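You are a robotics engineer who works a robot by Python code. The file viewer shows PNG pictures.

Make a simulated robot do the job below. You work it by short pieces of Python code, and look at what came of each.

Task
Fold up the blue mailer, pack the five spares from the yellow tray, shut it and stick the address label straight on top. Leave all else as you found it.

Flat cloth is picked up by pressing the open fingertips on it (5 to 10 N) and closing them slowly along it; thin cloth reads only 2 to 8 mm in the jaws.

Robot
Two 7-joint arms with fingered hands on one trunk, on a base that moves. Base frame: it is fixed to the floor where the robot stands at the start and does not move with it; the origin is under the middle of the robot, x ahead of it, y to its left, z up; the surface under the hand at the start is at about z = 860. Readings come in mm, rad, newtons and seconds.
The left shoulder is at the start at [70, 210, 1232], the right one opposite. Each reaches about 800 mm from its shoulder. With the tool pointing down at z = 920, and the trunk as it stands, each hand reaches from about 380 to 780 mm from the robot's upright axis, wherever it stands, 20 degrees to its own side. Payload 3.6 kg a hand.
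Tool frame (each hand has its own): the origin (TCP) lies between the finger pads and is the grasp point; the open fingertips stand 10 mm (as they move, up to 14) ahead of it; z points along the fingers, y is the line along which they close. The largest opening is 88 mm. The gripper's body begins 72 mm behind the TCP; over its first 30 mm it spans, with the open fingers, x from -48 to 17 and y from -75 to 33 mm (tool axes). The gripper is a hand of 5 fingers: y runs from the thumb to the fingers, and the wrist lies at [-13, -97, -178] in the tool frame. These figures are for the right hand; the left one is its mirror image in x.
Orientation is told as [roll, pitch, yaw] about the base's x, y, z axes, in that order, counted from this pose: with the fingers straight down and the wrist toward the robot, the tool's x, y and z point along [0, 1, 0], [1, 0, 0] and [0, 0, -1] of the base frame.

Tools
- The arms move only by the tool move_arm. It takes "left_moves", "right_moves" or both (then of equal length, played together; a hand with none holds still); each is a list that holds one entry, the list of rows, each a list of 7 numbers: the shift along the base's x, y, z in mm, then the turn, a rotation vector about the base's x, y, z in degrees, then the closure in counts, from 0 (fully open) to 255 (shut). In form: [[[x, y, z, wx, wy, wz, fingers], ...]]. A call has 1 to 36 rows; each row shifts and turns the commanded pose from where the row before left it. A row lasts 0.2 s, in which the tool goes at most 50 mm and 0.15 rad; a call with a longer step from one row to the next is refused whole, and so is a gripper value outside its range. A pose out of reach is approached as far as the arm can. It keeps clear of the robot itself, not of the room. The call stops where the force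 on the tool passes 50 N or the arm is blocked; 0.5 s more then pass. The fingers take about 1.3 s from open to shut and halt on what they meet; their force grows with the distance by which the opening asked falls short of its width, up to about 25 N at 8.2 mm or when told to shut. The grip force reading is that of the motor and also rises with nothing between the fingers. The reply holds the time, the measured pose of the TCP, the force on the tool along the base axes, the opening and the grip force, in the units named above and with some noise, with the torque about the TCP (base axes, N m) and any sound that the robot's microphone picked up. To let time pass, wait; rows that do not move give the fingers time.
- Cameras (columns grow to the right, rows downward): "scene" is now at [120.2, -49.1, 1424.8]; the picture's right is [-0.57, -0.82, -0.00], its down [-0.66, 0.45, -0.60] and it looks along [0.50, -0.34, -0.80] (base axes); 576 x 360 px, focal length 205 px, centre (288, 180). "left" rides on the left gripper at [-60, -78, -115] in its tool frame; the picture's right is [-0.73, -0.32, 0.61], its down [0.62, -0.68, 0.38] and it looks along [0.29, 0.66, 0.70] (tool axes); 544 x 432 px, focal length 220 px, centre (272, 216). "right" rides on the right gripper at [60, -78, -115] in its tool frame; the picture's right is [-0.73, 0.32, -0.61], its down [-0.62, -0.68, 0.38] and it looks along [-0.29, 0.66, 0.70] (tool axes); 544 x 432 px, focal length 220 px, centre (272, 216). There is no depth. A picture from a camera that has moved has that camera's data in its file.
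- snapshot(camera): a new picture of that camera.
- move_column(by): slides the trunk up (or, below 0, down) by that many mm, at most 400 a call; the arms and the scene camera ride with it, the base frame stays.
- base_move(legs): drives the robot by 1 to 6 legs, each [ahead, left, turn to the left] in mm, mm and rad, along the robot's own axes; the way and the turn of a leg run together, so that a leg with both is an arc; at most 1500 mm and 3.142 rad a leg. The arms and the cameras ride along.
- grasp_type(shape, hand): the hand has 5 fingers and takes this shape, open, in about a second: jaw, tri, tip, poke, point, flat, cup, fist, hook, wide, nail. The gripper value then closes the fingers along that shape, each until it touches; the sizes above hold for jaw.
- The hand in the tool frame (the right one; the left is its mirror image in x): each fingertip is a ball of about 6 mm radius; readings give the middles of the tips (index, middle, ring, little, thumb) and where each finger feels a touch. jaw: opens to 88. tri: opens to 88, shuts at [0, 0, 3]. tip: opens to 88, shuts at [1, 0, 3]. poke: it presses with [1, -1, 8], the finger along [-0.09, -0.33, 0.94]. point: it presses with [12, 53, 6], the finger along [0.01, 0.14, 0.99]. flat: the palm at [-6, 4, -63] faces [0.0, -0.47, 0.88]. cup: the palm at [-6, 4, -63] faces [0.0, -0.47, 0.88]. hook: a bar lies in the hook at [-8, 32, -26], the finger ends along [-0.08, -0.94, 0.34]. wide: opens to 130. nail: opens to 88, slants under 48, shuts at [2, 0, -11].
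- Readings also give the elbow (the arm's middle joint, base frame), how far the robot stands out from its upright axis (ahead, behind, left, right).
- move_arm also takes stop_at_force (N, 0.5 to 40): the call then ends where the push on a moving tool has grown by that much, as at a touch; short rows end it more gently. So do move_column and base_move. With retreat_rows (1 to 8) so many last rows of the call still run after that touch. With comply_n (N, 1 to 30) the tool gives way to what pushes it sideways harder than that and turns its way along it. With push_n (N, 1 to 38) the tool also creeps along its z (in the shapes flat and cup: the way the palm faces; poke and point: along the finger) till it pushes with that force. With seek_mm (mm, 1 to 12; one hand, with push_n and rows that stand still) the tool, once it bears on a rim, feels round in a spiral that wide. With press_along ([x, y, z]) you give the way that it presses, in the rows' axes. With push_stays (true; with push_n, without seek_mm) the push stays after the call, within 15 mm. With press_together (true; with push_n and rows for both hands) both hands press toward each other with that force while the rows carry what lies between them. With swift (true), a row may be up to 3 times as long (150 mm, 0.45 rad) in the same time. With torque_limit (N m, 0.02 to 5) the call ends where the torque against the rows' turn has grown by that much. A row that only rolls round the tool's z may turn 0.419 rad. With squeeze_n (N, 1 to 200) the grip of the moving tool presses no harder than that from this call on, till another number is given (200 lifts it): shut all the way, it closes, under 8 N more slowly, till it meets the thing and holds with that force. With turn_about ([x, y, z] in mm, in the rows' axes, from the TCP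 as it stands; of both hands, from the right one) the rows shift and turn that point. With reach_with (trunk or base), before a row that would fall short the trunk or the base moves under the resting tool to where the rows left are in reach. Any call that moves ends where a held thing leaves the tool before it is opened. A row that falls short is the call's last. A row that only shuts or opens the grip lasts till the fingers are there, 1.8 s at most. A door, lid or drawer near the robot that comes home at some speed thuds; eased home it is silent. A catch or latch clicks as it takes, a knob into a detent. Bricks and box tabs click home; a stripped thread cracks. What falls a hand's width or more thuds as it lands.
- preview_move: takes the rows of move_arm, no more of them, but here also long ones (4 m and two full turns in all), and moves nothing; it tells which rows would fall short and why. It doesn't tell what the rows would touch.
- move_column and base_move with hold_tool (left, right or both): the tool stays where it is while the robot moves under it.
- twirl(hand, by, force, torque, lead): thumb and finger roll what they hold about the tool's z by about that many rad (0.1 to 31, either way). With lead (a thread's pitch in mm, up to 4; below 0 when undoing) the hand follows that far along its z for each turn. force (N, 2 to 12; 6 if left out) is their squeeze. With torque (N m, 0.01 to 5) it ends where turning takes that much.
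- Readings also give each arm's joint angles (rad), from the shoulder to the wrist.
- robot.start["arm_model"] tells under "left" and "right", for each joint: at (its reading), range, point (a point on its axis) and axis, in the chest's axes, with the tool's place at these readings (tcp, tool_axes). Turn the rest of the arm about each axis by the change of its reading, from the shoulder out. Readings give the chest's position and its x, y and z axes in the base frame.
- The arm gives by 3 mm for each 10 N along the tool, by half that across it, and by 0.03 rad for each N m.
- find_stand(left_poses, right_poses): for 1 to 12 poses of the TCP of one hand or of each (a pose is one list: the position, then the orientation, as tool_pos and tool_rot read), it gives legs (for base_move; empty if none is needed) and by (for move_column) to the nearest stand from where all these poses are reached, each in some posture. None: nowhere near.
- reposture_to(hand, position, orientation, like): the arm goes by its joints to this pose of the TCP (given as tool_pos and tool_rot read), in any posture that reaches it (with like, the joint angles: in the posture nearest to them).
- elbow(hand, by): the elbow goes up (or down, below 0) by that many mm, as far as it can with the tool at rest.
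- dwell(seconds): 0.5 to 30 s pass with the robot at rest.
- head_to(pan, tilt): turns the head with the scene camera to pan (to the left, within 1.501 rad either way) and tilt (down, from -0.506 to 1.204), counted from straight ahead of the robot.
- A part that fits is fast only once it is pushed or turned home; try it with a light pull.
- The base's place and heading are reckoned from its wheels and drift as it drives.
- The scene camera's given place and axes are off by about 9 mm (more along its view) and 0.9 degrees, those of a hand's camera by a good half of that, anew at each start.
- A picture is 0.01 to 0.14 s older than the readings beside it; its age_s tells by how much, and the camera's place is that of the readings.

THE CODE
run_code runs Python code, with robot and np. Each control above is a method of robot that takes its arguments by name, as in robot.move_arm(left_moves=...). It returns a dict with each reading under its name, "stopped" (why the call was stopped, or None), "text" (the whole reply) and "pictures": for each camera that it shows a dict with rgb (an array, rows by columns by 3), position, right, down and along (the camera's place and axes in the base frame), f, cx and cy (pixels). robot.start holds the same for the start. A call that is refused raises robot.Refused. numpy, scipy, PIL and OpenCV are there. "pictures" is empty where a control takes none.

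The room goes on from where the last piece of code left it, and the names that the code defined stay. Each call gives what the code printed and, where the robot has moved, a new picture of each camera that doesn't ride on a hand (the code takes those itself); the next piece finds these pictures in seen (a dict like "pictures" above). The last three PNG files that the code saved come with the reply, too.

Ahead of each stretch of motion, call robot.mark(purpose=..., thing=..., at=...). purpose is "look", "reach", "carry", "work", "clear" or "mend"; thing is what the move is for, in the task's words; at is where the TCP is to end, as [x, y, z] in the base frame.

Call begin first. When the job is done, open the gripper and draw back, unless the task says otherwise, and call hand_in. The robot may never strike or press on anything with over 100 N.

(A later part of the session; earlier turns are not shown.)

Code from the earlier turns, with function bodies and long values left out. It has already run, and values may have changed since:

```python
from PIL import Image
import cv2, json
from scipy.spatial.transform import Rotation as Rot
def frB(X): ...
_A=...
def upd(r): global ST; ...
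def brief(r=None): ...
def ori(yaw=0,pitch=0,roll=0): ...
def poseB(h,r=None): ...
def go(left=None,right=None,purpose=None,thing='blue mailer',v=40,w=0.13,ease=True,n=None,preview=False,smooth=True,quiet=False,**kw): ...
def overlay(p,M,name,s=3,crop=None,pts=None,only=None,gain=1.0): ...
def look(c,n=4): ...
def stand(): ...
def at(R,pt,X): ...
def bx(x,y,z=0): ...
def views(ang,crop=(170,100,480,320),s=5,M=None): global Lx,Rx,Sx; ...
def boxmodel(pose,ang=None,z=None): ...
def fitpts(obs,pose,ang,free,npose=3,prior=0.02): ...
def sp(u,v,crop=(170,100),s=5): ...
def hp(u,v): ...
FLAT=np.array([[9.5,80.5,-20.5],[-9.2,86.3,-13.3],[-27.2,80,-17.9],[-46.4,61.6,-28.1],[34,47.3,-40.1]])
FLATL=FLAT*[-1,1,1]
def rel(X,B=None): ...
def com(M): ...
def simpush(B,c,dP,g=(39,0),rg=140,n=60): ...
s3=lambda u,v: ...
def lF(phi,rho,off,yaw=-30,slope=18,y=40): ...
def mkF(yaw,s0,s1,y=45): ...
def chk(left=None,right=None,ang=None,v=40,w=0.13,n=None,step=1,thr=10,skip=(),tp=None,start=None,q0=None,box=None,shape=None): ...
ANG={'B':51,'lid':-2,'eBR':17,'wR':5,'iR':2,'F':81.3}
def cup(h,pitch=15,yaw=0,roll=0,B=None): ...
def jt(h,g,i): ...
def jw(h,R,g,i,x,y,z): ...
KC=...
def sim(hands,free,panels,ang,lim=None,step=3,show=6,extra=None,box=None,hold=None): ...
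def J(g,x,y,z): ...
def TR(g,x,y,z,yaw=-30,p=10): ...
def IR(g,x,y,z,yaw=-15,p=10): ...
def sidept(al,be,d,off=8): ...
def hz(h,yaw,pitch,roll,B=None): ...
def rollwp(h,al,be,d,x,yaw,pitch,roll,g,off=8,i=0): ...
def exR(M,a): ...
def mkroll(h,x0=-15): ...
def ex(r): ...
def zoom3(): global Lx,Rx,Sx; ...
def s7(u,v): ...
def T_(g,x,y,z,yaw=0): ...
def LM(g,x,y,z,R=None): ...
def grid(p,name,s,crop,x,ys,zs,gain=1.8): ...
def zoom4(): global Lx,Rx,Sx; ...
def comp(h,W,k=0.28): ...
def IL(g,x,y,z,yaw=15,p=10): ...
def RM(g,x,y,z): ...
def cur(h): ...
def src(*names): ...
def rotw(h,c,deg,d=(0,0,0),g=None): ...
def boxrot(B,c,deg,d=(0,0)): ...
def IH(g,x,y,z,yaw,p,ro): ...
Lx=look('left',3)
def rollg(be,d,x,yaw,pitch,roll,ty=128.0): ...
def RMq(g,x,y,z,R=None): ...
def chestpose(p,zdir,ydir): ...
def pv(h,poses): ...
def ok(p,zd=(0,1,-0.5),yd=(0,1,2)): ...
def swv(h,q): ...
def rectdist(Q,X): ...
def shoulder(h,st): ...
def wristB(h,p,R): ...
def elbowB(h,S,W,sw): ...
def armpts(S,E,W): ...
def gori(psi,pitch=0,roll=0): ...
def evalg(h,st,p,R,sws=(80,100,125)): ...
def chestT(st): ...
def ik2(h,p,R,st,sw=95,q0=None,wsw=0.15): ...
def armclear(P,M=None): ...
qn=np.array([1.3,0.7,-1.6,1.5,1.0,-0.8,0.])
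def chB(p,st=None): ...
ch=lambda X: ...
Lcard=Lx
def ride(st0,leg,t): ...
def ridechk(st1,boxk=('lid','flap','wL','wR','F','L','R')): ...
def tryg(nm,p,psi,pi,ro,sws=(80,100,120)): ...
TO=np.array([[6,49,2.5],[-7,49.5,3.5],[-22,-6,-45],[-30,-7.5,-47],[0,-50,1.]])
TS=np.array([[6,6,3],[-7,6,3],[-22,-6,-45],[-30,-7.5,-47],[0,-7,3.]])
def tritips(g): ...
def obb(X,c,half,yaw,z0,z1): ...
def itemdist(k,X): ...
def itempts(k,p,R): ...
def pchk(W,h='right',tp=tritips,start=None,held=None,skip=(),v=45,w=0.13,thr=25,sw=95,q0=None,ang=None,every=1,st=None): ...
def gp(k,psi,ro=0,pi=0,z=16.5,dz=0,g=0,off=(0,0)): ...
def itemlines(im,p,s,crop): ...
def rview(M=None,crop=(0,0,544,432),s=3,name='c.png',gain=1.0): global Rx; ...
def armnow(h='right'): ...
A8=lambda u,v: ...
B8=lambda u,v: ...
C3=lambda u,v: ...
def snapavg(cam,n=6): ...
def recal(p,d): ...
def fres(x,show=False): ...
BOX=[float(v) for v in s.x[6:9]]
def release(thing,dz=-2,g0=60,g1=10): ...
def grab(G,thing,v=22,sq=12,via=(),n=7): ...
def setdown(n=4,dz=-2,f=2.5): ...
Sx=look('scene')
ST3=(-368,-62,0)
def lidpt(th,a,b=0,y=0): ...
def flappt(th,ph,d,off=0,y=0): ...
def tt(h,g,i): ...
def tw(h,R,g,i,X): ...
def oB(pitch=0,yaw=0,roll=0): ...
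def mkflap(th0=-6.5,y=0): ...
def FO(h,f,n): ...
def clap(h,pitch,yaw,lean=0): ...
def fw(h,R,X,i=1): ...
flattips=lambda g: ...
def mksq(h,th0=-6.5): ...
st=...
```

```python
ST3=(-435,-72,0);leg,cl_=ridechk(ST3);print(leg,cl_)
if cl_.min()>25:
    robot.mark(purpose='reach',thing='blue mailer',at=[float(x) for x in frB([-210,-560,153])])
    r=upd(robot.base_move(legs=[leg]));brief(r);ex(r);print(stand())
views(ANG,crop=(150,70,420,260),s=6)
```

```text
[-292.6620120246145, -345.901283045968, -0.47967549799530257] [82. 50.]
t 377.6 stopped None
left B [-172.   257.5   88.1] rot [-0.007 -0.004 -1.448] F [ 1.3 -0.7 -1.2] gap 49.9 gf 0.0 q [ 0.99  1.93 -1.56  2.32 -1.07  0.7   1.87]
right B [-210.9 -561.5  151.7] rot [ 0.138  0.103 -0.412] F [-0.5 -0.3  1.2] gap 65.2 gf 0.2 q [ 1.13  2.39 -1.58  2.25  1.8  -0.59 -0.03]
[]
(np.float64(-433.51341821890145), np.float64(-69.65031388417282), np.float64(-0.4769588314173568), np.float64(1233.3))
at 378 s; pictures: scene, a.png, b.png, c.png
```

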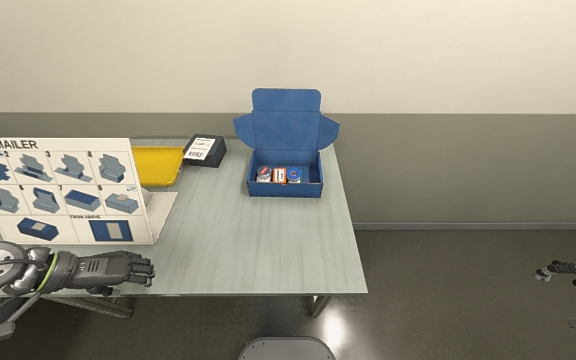

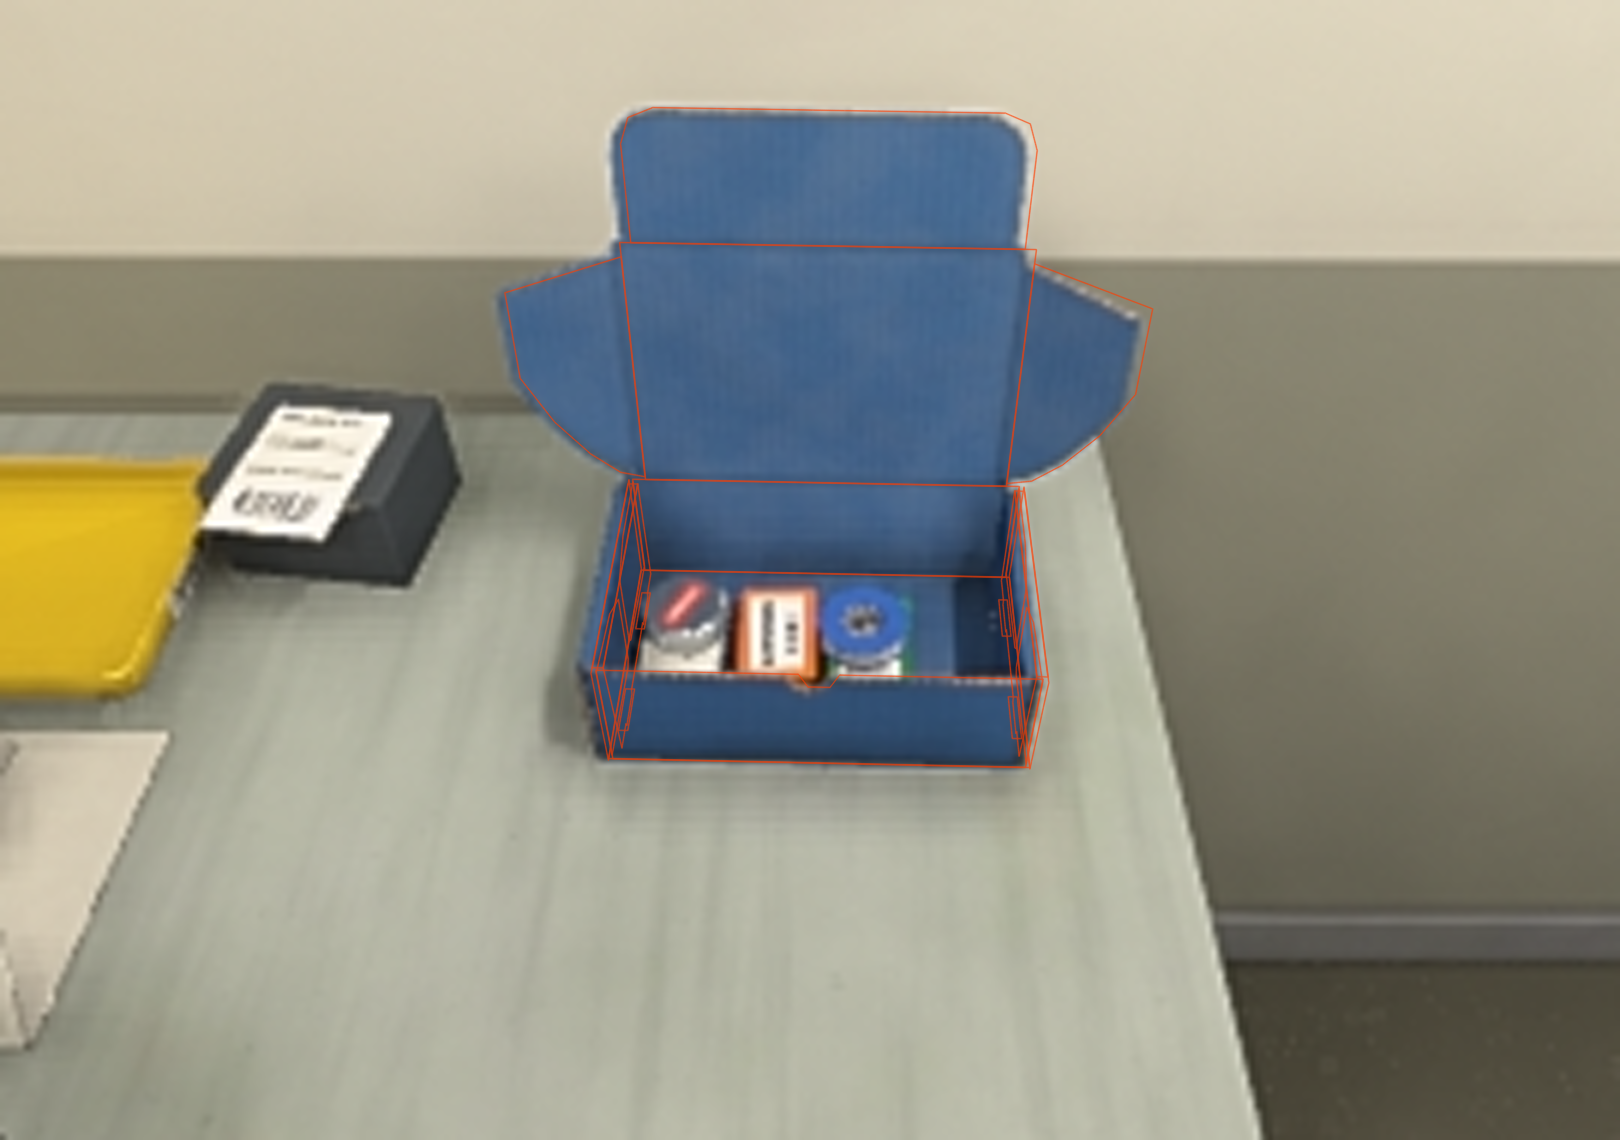

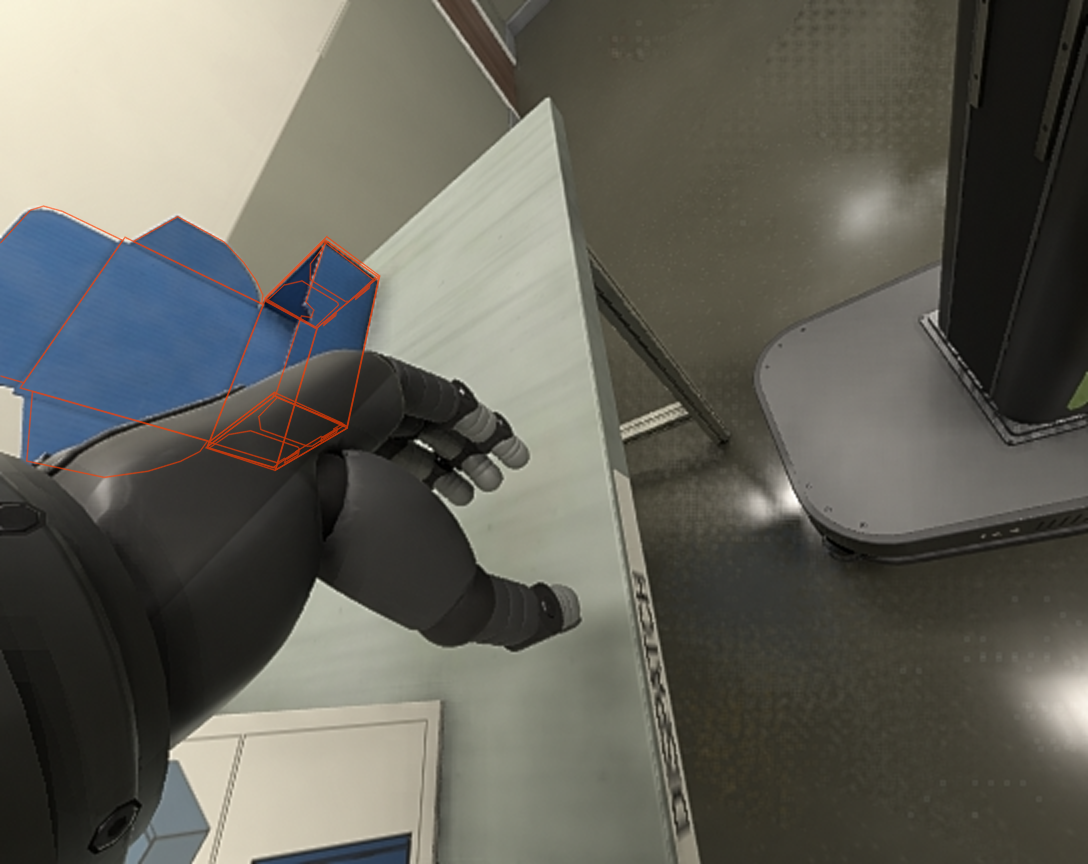

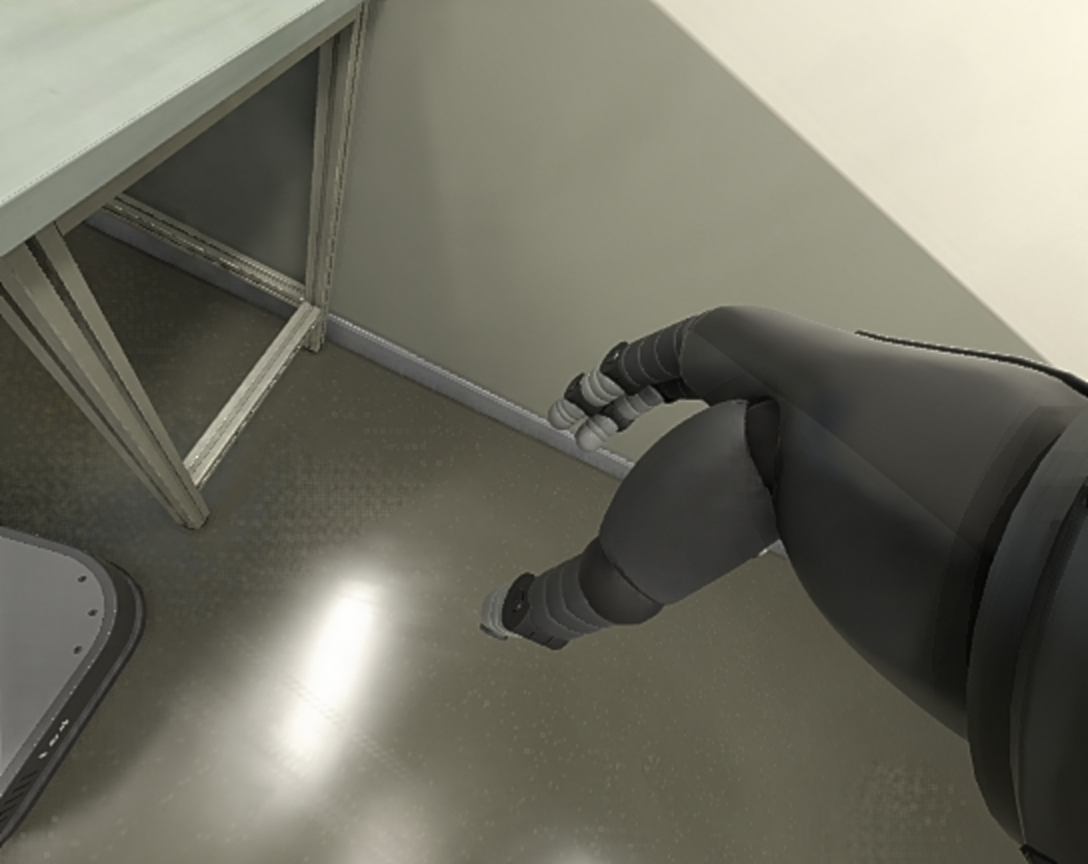

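```python
S3c=Sx;L3c=Lx
s6=lambda u,v:sp(u,v,(150,70),6)
obs=[(Sx,'base',3,s6(600,759)),(Sx,'base',2,s6(1026,768)),(Sx,'lid',1,s6(613,243)),(Sx,'lid',2,s6(1027,251)),(Sx,'wL',5,s6(497,292)),(Sx,'wR',5,s6(1141,316)),(Sx,'F',(66,0),s6(812,688)),
(Lx,'base',2,hp(378,278)),(Lx,'lid',2,hp(126,243)),(Lx,'wR',5,hp(178,217))]
M=boxmodel(BOX,ANG);print([rel(x).round().tolist() for x in M['wR'][1]],[rel(x).round().tolist() for x in M['wL'][1]])
```

```text
[[80.0, -110.0, 77.0], [79.0, -125.0, 80.0], [79.0, -142.0, 93.0], [80.0, -160.0, 114.0], [82.0, -176.0, 143.0], [88.0, -176.0, 195.0], [96.0, -110.0, 215.0]] [[80.0, 110.0, 77.0], [81.0, 125.0, 80.0], [82.0, 142.0, 92.0], [84.0, 160.0, 114.0], [88.0, 176.0, 142.0], [94.0, 176.0, 194.0], [96.0, 110.0, 215.0]]
at 378 s; pictures: none, as the robot has not moved
```

```python
po,an=fitpts(obs,BOX,{**ANG,'wL':0},['lid','wR','wL']);BOX=po[:3];ANG.update(an)
overlay(Sx,boxmodel(BOX,ANG),'a.png',6,(150,70,420,260))
th0=ANG['lid']-2.5;print(th0)
PF=mkflap(th0,y=-55);G0=(PF[0][0],PF[0][1],130)
pre=(G0[0]+G0[1]@[0,0,-42],G0[1],110)
Wa=[(np.array([-40,-430,230.]),ori(-8,0,4),80),(np.array([190,-200,325.]),oB(-12,2),100),pre]
st=stand();q=pchk(Wa+[G0],every=2,v=45,sw=85)
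_=go(right=Wa+[G0]+PF[1:],preview=True,v=48)
```

```text
pose [204.6 -69.4  -1.1   0.    0.    0. ] {'B': 87.5, 'lid': -5.3, 'eBR': 90.0, 'wR': 13.0, 'iR': 92.0, 'F': 92.0, 'eBL': 90.0, 'eFR': 90.0, 'R': 90.0, 'sR': 88.0, 'eFL': 90.0, 'L': 90.5, 'sL': 88.0, 'iL': 91.0, 'wL': -0.5} res [0.4 0.5 0.4 0.6 0.  0.6 0.1 0.6 1.8 0.7]
-7.806704718450085
20 rows
0 [-211, -562, 152] e0 q2:0.19 sw103 {}
2 [-177, -537, 168] e0 q4:0.21 sw91 {}
4 [-115, -492, 196] e0 q4:0.14 sw85 {}
6 [-55, -443, 223] e0 q4:0.14 sw87 {}
8 [1, -391, 250] e0 q4:0.21 sw88 {}
10 [55, -334, 281] e0 q6:0.27 sw98 {}
12 [108, -277, 307] e0 q6:0.27 sw102 {}
14 [165, -222, 323] e0 q6:0.27 sw102 {}
16 [232, -167, 325] e0 q6:0.27 sw98 {}
18 [298, -126, 323] e0 q6:0.28 sw85 {}
20 [310, -127, 283] e0 q6:0.35 sw85 {'flap': 'index17'}
33 rows; every row is in reach
right fingertips at the last pose, as now bent (base frame): [[559.0, -538.0, 1086.0], [554.0, -552.0, 1086.0], [494.0, -552.0, 1055.0], [486.0, -561.0, 1056.0], [538.0, -541.0, 1012.0]]
at 378 s; pictures: scene, a.png
```

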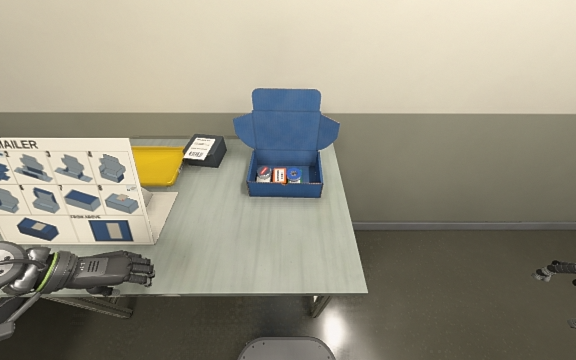

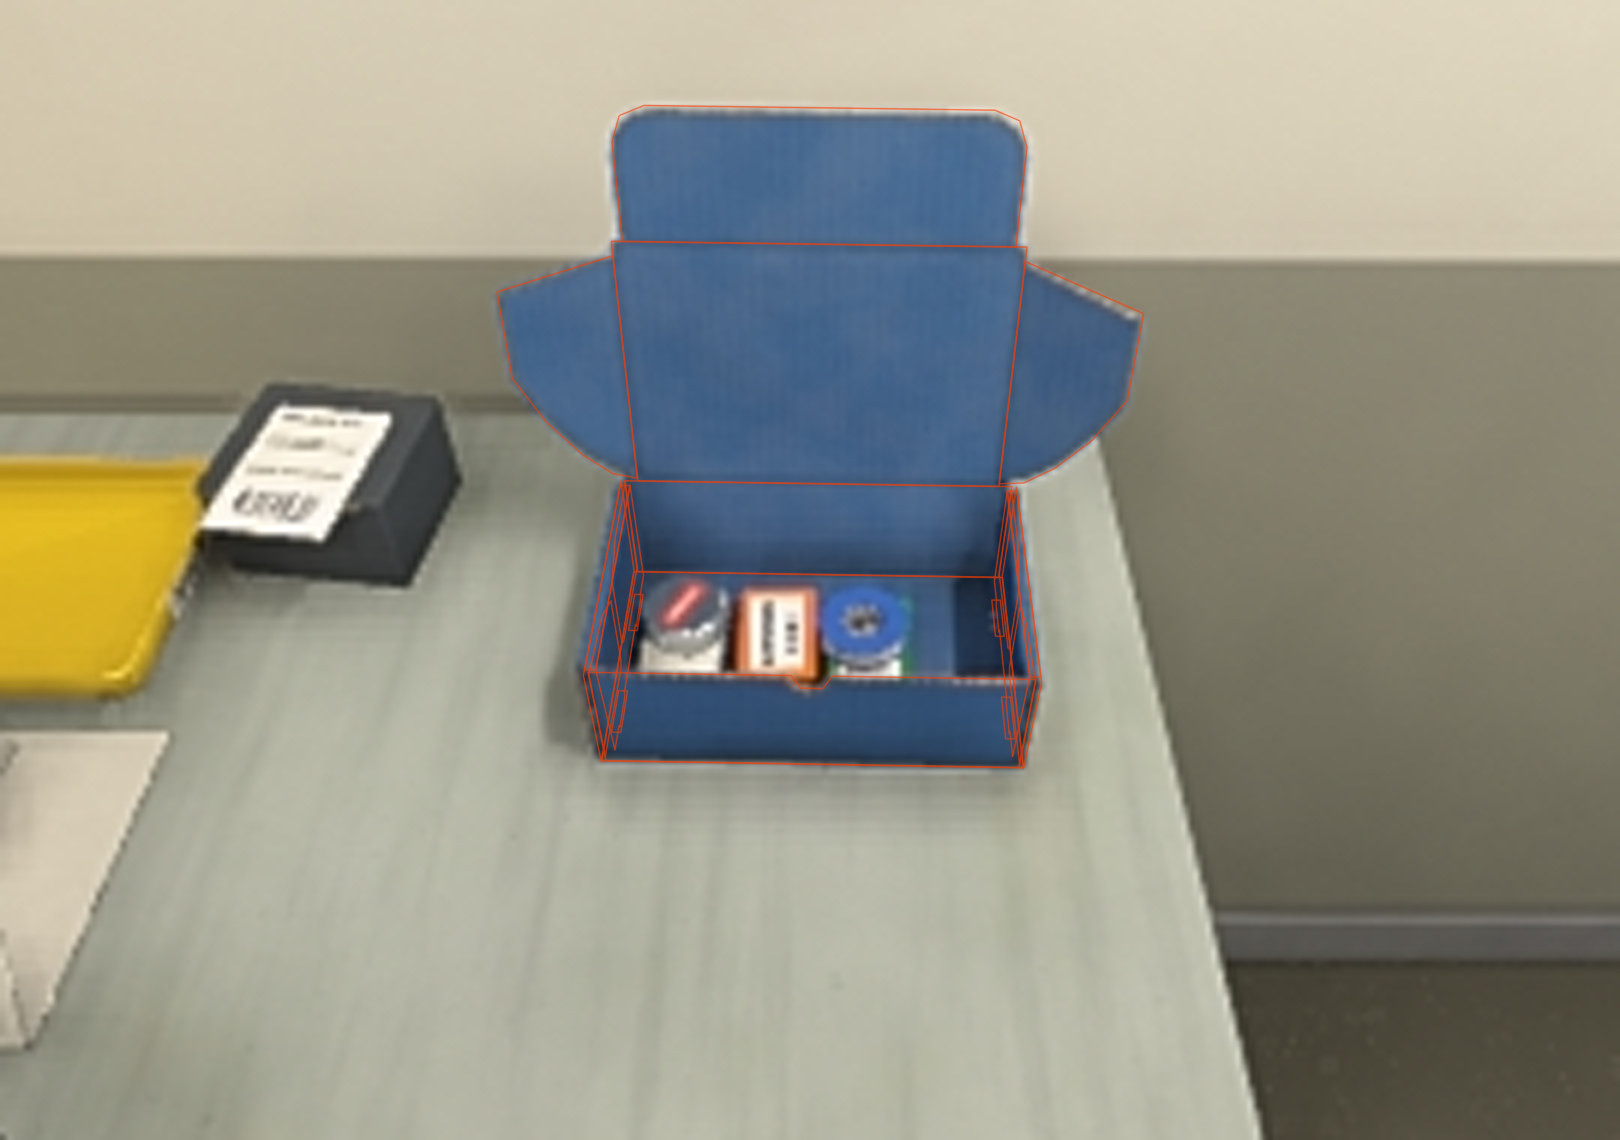

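```python
PL,QL=mksq('left',th0)
rdyL=(PL[0][0]+(bx(-115,4,0)-bx(0,0,0)),PL[0][1],0)
pl,Rl=poseB('left');print(np.degrees(Rot.from_matrix(rdyL[1]@Rl.T).magnitude()),rdyL[0].round())
WL=[rdyL]
q=pchk(WL,h='left',tp=flattips,start=(pl,Rl,0),every=2,v=45,sw=80,thr=70);print(q.round(2))
q=pchk([PL[0]],h='left',tp=flattips,start=rdyL,every=2,v=25,sw=80,thr=70,q0=q);print(q.round(2))
_=go(left=WL+PL+QL,preview=True,v=48,w=0.147)
```

```text
121.802445011211 [146.  85. 230.]
19 rows
0 [-172, 257, 88] e0 q4:0.20 sw86 {}
2 [-152, 246, 97] e0 q4:0.24 sw88 {}
4 [-115, 226, 114] e0 q3:0.28 sw93 {}
6 [-78, 206, 130] e0 q3:0.28 sw97 {}
8 [-41, 186, 146] e1 q7:0.12 sw101 {'card': 'palm68'}
10 [-4, 166, 163] e3 q7:0.03 sw109 {'card': 'palm61'}
12 [33, 146, 179] e9 q3:0.03 sw115 {'card': 'fore52'}
14 [70, 126, 196] e16 q3:0.03 sw120 {'card': 'fore31'}
16 [108, 106, 212] e22 q3:0.03 sw123 {'card': 'fore25'}
18 [140, 89, 227] e24 q3:0.03 sw125 {'card': 'fore38'}
19 [146, 85, 230] e24 q3:0.03 sw125 {'card': 'fore42'}
[ 2.08  0.87 -2.54  1.76  0.61  0.2   2.97]
7 rows
0 [146, 85, 230] e24 q3:0.03 sw125 {'card': 'fore42'}
2 [171, 84, 230] e24 q3:0.03 sw128 {'card': 'fore29', 'wL': 'index58'}
4 [215, 81, 230] e27 q3:0.03 sw132 {'card': 'fore20', 'lid': 'middle69', 'wL': 'index15'}
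6 [254, 79, 230] e33 q7:0.03 sw135 {'card': 'fore23', 'lid': 'middle65', 'wL': 'ring5'}
7 [261, 79, 230] e34 q7:0.03 sw136 {'card': 'fore25', 'lid': 'middle67', 'wL': 'ring7'}
[ 1.91  0.57 -2.54  1.25  0.77  0.42  2.97]
30 rows; left hand would fall short: row 20, 21, 22, 29 (row 20: joint 2, 7 at its end (1 is at the shoulder); short by 30.0 mm and 0.0 rad; another posture of the arm reaches the last pose; with reach_with the robot looks for a place from which the rows are in reach)
left fingertips at the last pose, as now bent (base frame): [[525.0, -388.0, 1025.0], [512.0, -384.0, 1020.0], [501.0, -379.0, 1015.0], [492.0, -366.0, 1009.0], [495.0, -390.0, 1080.0]]
at 378 s; pictures: scene
```

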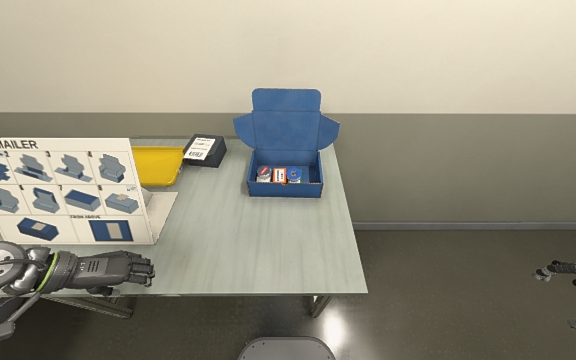

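```python
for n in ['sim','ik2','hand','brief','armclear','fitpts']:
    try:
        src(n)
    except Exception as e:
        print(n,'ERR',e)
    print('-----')
def pw(W):
    for w in W: print(np.round(w[0],1),np.round(rel(w[0],BOX),1),np.round(w[1][:,2],2),np.round(w[1][:,1],2),w[2])
pw(Wa);print();pw([G0]);print();pw(PF)
print(FLAT,FLATL,TO,TS,FO)
```

```text
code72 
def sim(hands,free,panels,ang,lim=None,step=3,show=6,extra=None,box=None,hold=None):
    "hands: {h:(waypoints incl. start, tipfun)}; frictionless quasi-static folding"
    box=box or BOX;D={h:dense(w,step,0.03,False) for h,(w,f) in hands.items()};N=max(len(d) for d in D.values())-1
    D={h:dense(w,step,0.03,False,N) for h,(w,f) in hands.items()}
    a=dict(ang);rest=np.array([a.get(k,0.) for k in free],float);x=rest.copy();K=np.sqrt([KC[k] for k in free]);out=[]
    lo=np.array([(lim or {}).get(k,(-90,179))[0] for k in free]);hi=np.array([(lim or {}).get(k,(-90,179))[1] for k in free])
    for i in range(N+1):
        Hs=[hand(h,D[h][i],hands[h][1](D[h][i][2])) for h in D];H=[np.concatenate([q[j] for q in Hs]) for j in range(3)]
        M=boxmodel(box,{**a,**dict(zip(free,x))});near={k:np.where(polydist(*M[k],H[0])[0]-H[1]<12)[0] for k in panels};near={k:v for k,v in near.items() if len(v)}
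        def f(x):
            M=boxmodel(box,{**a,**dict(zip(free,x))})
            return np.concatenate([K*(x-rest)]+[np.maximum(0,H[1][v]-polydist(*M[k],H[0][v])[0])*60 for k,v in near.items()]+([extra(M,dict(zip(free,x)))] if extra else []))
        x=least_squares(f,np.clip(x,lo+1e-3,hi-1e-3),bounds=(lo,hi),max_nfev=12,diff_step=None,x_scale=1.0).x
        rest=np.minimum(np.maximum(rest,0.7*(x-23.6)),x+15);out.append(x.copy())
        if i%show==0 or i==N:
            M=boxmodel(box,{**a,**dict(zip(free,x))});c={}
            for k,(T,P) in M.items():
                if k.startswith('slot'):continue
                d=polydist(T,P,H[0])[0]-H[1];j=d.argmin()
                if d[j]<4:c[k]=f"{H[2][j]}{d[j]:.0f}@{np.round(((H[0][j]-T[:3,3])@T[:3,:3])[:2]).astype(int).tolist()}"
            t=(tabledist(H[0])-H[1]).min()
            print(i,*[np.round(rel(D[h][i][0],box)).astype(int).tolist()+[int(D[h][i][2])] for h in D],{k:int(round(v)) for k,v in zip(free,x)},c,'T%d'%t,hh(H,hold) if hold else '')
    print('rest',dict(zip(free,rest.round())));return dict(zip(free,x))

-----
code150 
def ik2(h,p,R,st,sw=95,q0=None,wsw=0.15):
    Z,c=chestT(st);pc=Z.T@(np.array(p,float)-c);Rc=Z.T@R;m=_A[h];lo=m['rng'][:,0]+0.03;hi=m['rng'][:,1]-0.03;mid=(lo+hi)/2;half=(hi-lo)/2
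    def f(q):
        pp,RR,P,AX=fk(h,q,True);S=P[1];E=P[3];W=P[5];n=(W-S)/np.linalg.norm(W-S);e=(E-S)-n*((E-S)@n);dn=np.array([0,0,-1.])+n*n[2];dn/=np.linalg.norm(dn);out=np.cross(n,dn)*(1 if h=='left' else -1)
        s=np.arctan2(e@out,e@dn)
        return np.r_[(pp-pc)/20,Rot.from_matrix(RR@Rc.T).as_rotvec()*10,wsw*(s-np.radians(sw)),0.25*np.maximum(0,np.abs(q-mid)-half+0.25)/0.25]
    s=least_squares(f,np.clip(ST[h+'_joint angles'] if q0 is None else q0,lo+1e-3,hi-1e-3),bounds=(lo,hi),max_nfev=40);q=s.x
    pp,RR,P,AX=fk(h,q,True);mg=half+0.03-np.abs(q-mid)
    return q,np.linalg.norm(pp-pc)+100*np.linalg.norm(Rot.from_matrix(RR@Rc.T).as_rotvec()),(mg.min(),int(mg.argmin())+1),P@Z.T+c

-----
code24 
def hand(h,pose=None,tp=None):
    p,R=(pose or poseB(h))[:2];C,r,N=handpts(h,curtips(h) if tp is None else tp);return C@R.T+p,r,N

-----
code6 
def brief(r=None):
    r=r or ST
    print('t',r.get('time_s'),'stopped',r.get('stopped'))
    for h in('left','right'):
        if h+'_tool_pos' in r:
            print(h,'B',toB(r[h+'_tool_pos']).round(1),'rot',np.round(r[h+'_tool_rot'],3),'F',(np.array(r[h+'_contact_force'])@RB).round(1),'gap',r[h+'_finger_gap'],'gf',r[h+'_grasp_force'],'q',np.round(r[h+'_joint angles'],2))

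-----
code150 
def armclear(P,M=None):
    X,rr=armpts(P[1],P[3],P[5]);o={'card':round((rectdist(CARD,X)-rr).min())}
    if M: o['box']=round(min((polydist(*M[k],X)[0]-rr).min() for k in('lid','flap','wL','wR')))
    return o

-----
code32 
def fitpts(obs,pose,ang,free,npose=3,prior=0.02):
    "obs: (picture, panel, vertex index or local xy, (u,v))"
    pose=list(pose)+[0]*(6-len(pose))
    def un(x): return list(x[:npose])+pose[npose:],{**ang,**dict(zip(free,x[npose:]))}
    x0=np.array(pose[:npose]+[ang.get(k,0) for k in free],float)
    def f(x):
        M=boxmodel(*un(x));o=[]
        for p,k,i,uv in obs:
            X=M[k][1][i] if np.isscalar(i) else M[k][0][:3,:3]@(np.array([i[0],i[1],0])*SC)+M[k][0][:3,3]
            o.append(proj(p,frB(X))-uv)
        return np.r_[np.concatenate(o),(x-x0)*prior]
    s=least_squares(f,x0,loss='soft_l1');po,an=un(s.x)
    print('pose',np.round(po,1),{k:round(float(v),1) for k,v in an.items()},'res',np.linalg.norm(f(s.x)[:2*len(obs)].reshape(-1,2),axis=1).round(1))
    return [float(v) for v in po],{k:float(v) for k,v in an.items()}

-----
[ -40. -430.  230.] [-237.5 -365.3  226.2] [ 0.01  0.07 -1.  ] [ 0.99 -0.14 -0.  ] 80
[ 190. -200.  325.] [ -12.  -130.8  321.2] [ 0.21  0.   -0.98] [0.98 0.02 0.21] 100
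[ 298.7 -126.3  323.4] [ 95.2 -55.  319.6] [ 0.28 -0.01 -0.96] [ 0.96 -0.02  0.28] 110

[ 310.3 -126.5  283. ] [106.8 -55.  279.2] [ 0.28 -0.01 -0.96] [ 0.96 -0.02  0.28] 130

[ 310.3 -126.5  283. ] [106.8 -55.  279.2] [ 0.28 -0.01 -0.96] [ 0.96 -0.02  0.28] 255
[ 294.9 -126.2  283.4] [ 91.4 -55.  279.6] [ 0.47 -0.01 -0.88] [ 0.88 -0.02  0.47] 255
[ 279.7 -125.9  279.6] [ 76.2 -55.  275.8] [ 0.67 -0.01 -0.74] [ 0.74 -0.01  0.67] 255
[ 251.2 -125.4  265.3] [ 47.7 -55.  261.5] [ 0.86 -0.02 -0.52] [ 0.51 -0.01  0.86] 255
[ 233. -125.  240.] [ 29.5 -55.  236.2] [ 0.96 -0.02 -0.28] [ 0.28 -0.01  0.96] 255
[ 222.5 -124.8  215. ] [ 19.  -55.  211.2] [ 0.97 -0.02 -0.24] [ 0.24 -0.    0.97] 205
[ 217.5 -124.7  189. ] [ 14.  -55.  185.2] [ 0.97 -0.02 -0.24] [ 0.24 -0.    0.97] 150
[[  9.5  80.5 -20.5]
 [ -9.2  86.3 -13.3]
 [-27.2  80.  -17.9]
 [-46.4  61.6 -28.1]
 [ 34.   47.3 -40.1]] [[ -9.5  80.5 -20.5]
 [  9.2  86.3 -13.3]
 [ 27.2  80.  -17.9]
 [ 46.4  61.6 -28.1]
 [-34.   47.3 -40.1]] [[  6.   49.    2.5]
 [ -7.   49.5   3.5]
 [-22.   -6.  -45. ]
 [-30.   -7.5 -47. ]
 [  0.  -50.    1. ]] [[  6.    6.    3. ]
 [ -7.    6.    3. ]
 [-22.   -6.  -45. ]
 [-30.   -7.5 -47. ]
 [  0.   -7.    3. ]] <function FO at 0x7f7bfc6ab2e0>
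at 378 s; pictures: none, as the robot has not moved
```

```python
Sx=look('scene');overlay(Sx,None,'a.png',3);overlay(Sx,boxmodel(BOX,ANG),'b.png',6,(150,70,420,260),only=['lid','flap','wL','wR','F','sL','sR'])
try:
    Image.fromarray(cv2.resize(Lcard['rgb'],None,fx=3,fy=3,interpolation=cv2.INTER_CUBIC)).save('c.png')
except Exception as e: print(e)
```

```text
Cannot handle this data type: (1, 1, 3), <f8
at 378 s; pictures: a.png, b.png
```

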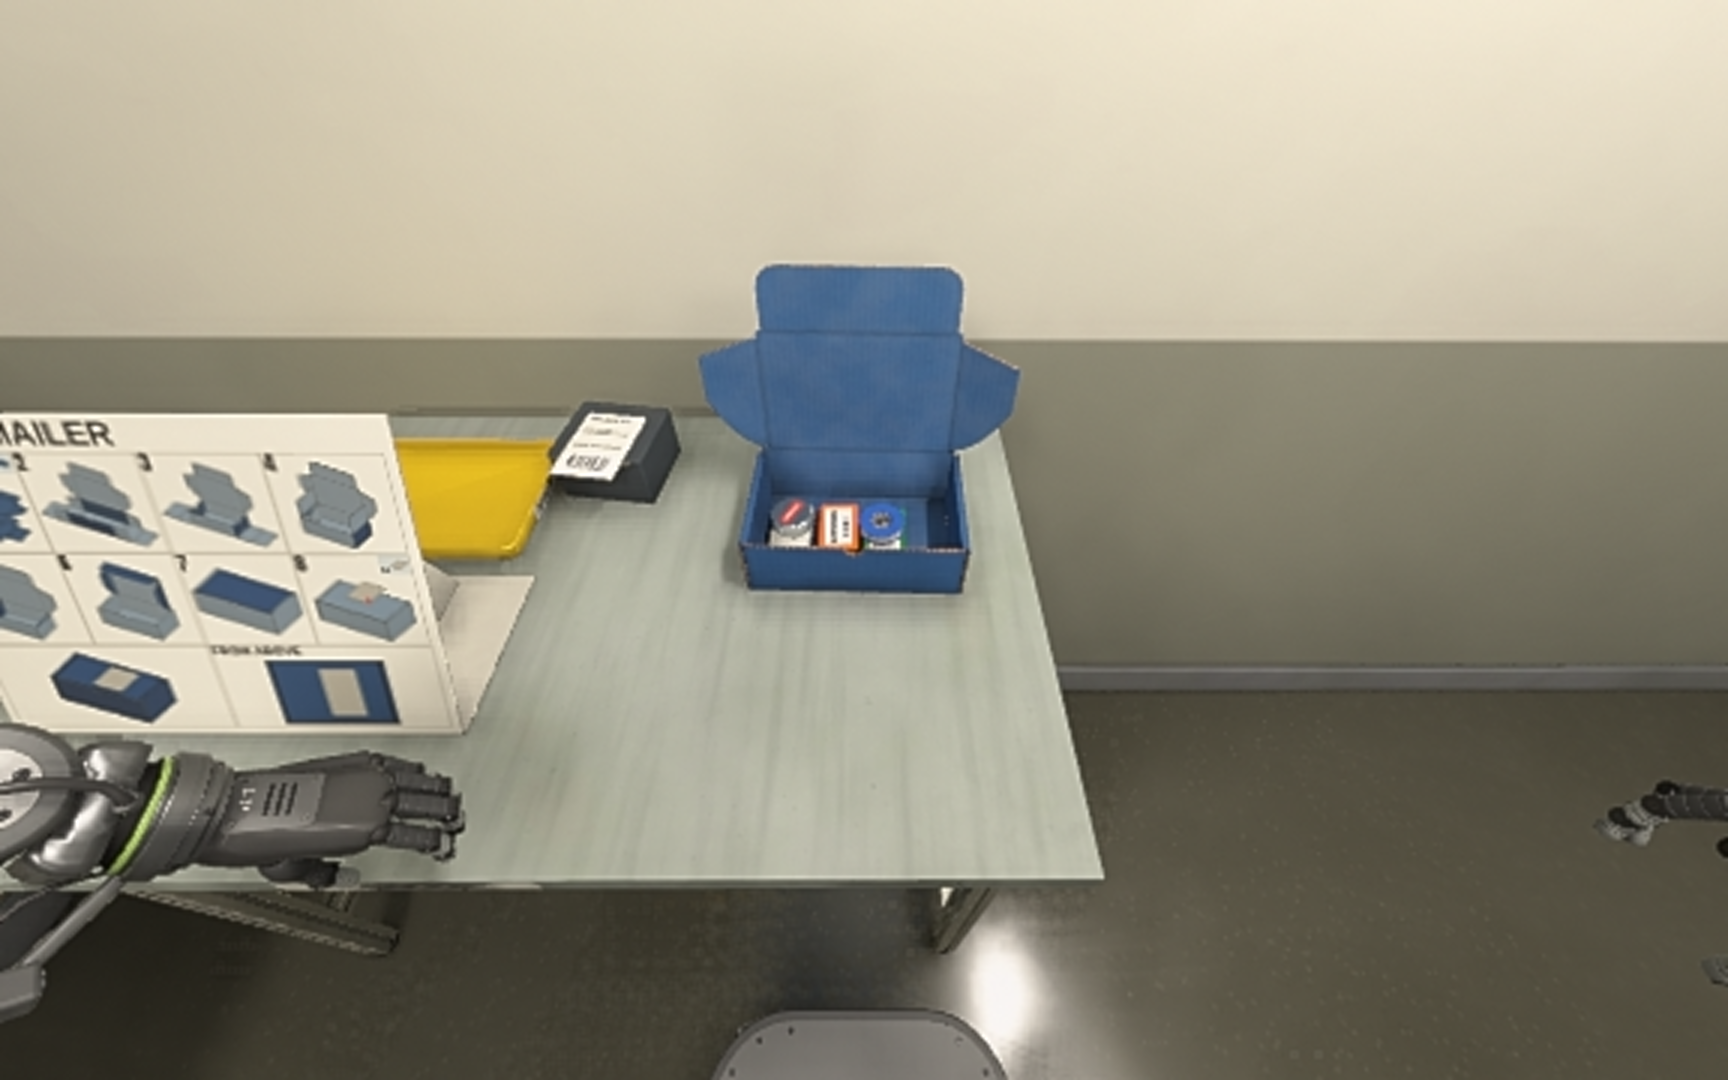

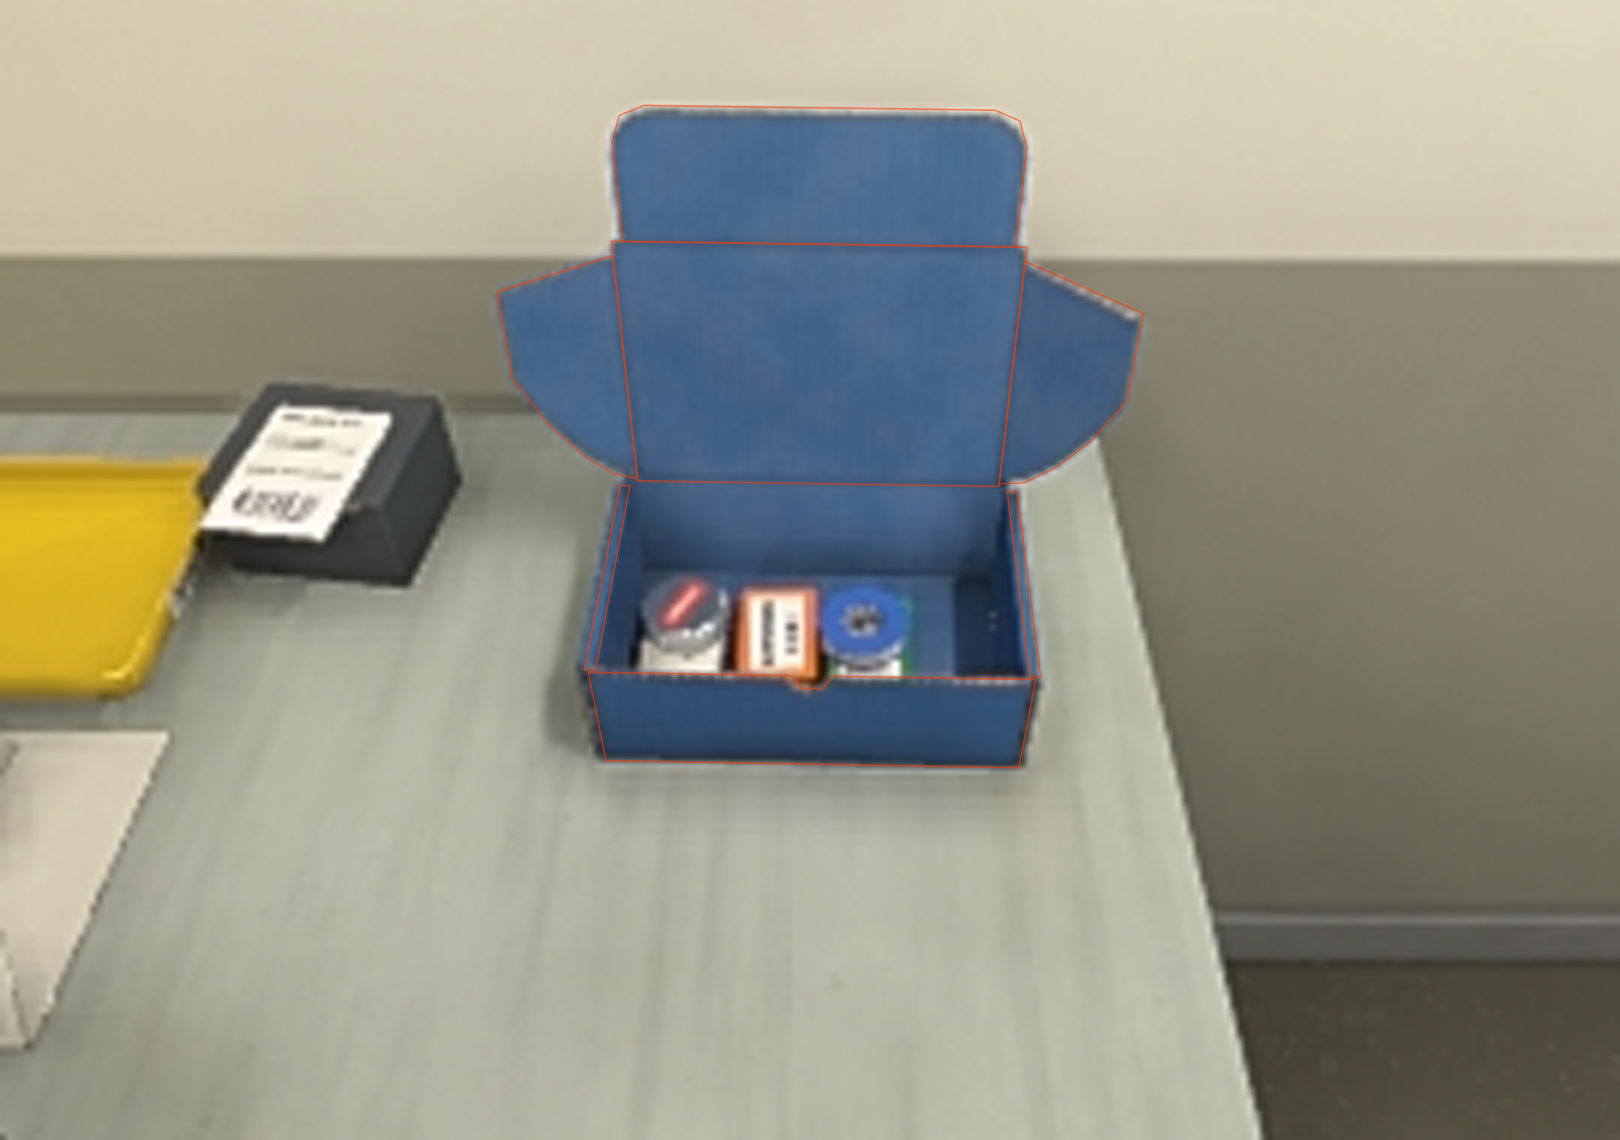

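```python
print(_A['left']['rng'],_A['right']['rng'])
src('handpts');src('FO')
PL,QL=mksq('left',th0);PR,QR=mksq('right',th0)
print(flattips(0))
print(KC)
A1={**ANG,'flap':60}
x=sim({'left':(PL,flattips),'right':(PR,flattips)},['wL','wR','lid'],['wL','wR','lid','flap'],A1,step=3,show=3)
```

```text
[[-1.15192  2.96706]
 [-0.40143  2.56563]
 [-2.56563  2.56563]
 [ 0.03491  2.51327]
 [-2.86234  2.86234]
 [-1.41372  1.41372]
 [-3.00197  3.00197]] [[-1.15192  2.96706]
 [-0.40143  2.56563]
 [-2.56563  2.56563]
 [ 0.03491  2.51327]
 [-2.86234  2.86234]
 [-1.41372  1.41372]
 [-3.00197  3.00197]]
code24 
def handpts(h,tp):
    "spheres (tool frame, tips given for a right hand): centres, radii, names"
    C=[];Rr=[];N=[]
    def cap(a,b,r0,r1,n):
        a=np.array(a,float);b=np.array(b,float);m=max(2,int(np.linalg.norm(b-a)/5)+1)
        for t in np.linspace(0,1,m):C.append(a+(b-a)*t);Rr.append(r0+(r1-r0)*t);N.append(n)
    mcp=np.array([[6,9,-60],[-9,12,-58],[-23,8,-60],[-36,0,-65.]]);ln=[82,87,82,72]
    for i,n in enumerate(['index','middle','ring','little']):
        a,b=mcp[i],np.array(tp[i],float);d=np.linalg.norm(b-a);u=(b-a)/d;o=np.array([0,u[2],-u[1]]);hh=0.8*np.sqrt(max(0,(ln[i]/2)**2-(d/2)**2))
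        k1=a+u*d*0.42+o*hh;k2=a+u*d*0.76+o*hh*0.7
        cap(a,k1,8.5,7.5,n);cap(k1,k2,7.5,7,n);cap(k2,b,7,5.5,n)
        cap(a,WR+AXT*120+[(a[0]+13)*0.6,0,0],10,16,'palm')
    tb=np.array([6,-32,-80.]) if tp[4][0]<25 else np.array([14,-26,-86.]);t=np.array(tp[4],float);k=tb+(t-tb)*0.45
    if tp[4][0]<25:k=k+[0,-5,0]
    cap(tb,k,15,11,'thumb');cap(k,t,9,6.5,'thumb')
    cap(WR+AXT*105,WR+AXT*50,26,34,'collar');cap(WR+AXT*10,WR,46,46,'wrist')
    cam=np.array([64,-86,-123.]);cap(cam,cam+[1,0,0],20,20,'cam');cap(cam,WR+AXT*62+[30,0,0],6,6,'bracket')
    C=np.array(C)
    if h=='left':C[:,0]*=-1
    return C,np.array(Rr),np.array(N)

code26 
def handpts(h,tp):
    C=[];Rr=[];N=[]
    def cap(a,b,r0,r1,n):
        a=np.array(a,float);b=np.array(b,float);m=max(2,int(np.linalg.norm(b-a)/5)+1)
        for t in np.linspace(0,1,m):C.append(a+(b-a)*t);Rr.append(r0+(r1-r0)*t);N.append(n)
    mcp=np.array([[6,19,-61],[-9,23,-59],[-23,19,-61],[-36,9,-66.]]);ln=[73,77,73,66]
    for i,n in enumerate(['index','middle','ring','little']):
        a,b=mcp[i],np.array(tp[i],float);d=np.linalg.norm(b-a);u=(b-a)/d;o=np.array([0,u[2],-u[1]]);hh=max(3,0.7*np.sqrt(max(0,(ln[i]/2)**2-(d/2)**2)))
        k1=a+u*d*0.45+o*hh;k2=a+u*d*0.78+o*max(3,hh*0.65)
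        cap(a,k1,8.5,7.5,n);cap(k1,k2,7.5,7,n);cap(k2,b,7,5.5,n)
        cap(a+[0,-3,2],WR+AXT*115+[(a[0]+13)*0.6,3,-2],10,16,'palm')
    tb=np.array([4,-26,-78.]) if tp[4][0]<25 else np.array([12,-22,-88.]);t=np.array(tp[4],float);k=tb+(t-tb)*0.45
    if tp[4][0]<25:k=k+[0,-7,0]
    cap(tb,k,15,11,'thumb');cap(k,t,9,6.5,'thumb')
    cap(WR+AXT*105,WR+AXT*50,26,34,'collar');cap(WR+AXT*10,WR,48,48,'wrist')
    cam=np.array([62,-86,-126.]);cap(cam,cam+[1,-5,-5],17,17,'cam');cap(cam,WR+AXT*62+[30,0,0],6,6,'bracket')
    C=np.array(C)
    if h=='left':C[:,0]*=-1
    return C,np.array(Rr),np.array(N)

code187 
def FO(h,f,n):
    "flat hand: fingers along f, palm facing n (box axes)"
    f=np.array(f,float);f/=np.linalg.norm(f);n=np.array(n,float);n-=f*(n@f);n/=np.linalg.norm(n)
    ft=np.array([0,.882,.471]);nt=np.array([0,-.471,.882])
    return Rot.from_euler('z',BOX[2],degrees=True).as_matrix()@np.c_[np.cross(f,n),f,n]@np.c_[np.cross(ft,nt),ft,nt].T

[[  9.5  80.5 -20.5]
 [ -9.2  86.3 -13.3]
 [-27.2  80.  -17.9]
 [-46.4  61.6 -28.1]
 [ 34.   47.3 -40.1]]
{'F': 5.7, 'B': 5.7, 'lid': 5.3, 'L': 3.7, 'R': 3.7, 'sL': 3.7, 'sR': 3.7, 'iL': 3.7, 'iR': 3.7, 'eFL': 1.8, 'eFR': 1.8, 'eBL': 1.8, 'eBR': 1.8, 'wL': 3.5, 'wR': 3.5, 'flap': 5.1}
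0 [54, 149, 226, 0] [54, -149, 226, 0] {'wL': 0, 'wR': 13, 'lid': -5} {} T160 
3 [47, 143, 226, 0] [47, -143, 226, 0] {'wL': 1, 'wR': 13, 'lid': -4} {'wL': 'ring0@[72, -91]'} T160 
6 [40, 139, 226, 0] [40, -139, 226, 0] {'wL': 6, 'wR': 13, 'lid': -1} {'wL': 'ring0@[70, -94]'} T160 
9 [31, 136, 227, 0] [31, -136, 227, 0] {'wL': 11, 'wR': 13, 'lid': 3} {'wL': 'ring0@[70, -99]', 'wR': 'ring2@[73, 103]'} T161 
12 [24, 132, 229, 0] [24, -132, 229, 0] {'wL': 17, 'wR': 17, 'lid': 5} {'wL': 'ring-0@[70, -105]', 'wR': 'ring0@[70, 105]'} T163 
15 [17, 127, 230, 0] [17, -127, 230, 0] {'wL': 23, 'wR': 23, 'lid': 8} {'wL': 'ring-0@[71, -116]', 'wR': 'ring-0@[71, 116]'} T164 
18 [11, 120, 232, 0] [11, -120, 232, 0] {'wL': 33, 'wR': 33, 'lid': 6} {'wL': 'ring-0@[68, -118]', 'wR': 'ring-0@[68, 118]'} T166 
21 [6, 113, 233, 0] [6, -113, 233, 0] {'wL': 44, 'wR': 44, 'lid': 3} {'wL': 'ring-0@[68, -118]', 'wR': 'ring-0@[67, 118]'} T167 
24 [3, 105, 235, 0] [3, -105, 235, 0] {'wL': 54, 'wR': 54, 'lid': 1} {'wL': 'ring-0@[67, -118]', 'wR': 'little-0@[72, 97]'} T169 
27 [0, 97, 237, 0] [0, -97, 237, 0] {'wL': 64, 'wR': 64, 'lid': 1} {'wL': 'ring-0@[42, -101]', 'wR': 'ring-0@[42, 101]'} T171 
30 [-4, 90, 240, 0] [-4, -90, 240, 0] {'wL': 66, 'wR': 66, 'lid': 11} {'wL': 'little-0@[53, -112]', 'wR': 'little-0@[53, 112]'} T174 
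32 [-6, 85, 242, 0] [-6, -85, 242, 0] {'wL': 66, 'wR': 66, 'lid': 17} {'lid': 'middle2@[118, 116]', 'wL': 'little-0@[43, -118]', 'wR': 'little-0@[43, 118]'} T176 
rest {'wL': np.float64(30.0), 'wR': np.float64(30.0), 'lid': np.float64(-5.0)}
at 378 s; pictures: none, as the robot has not moved
```

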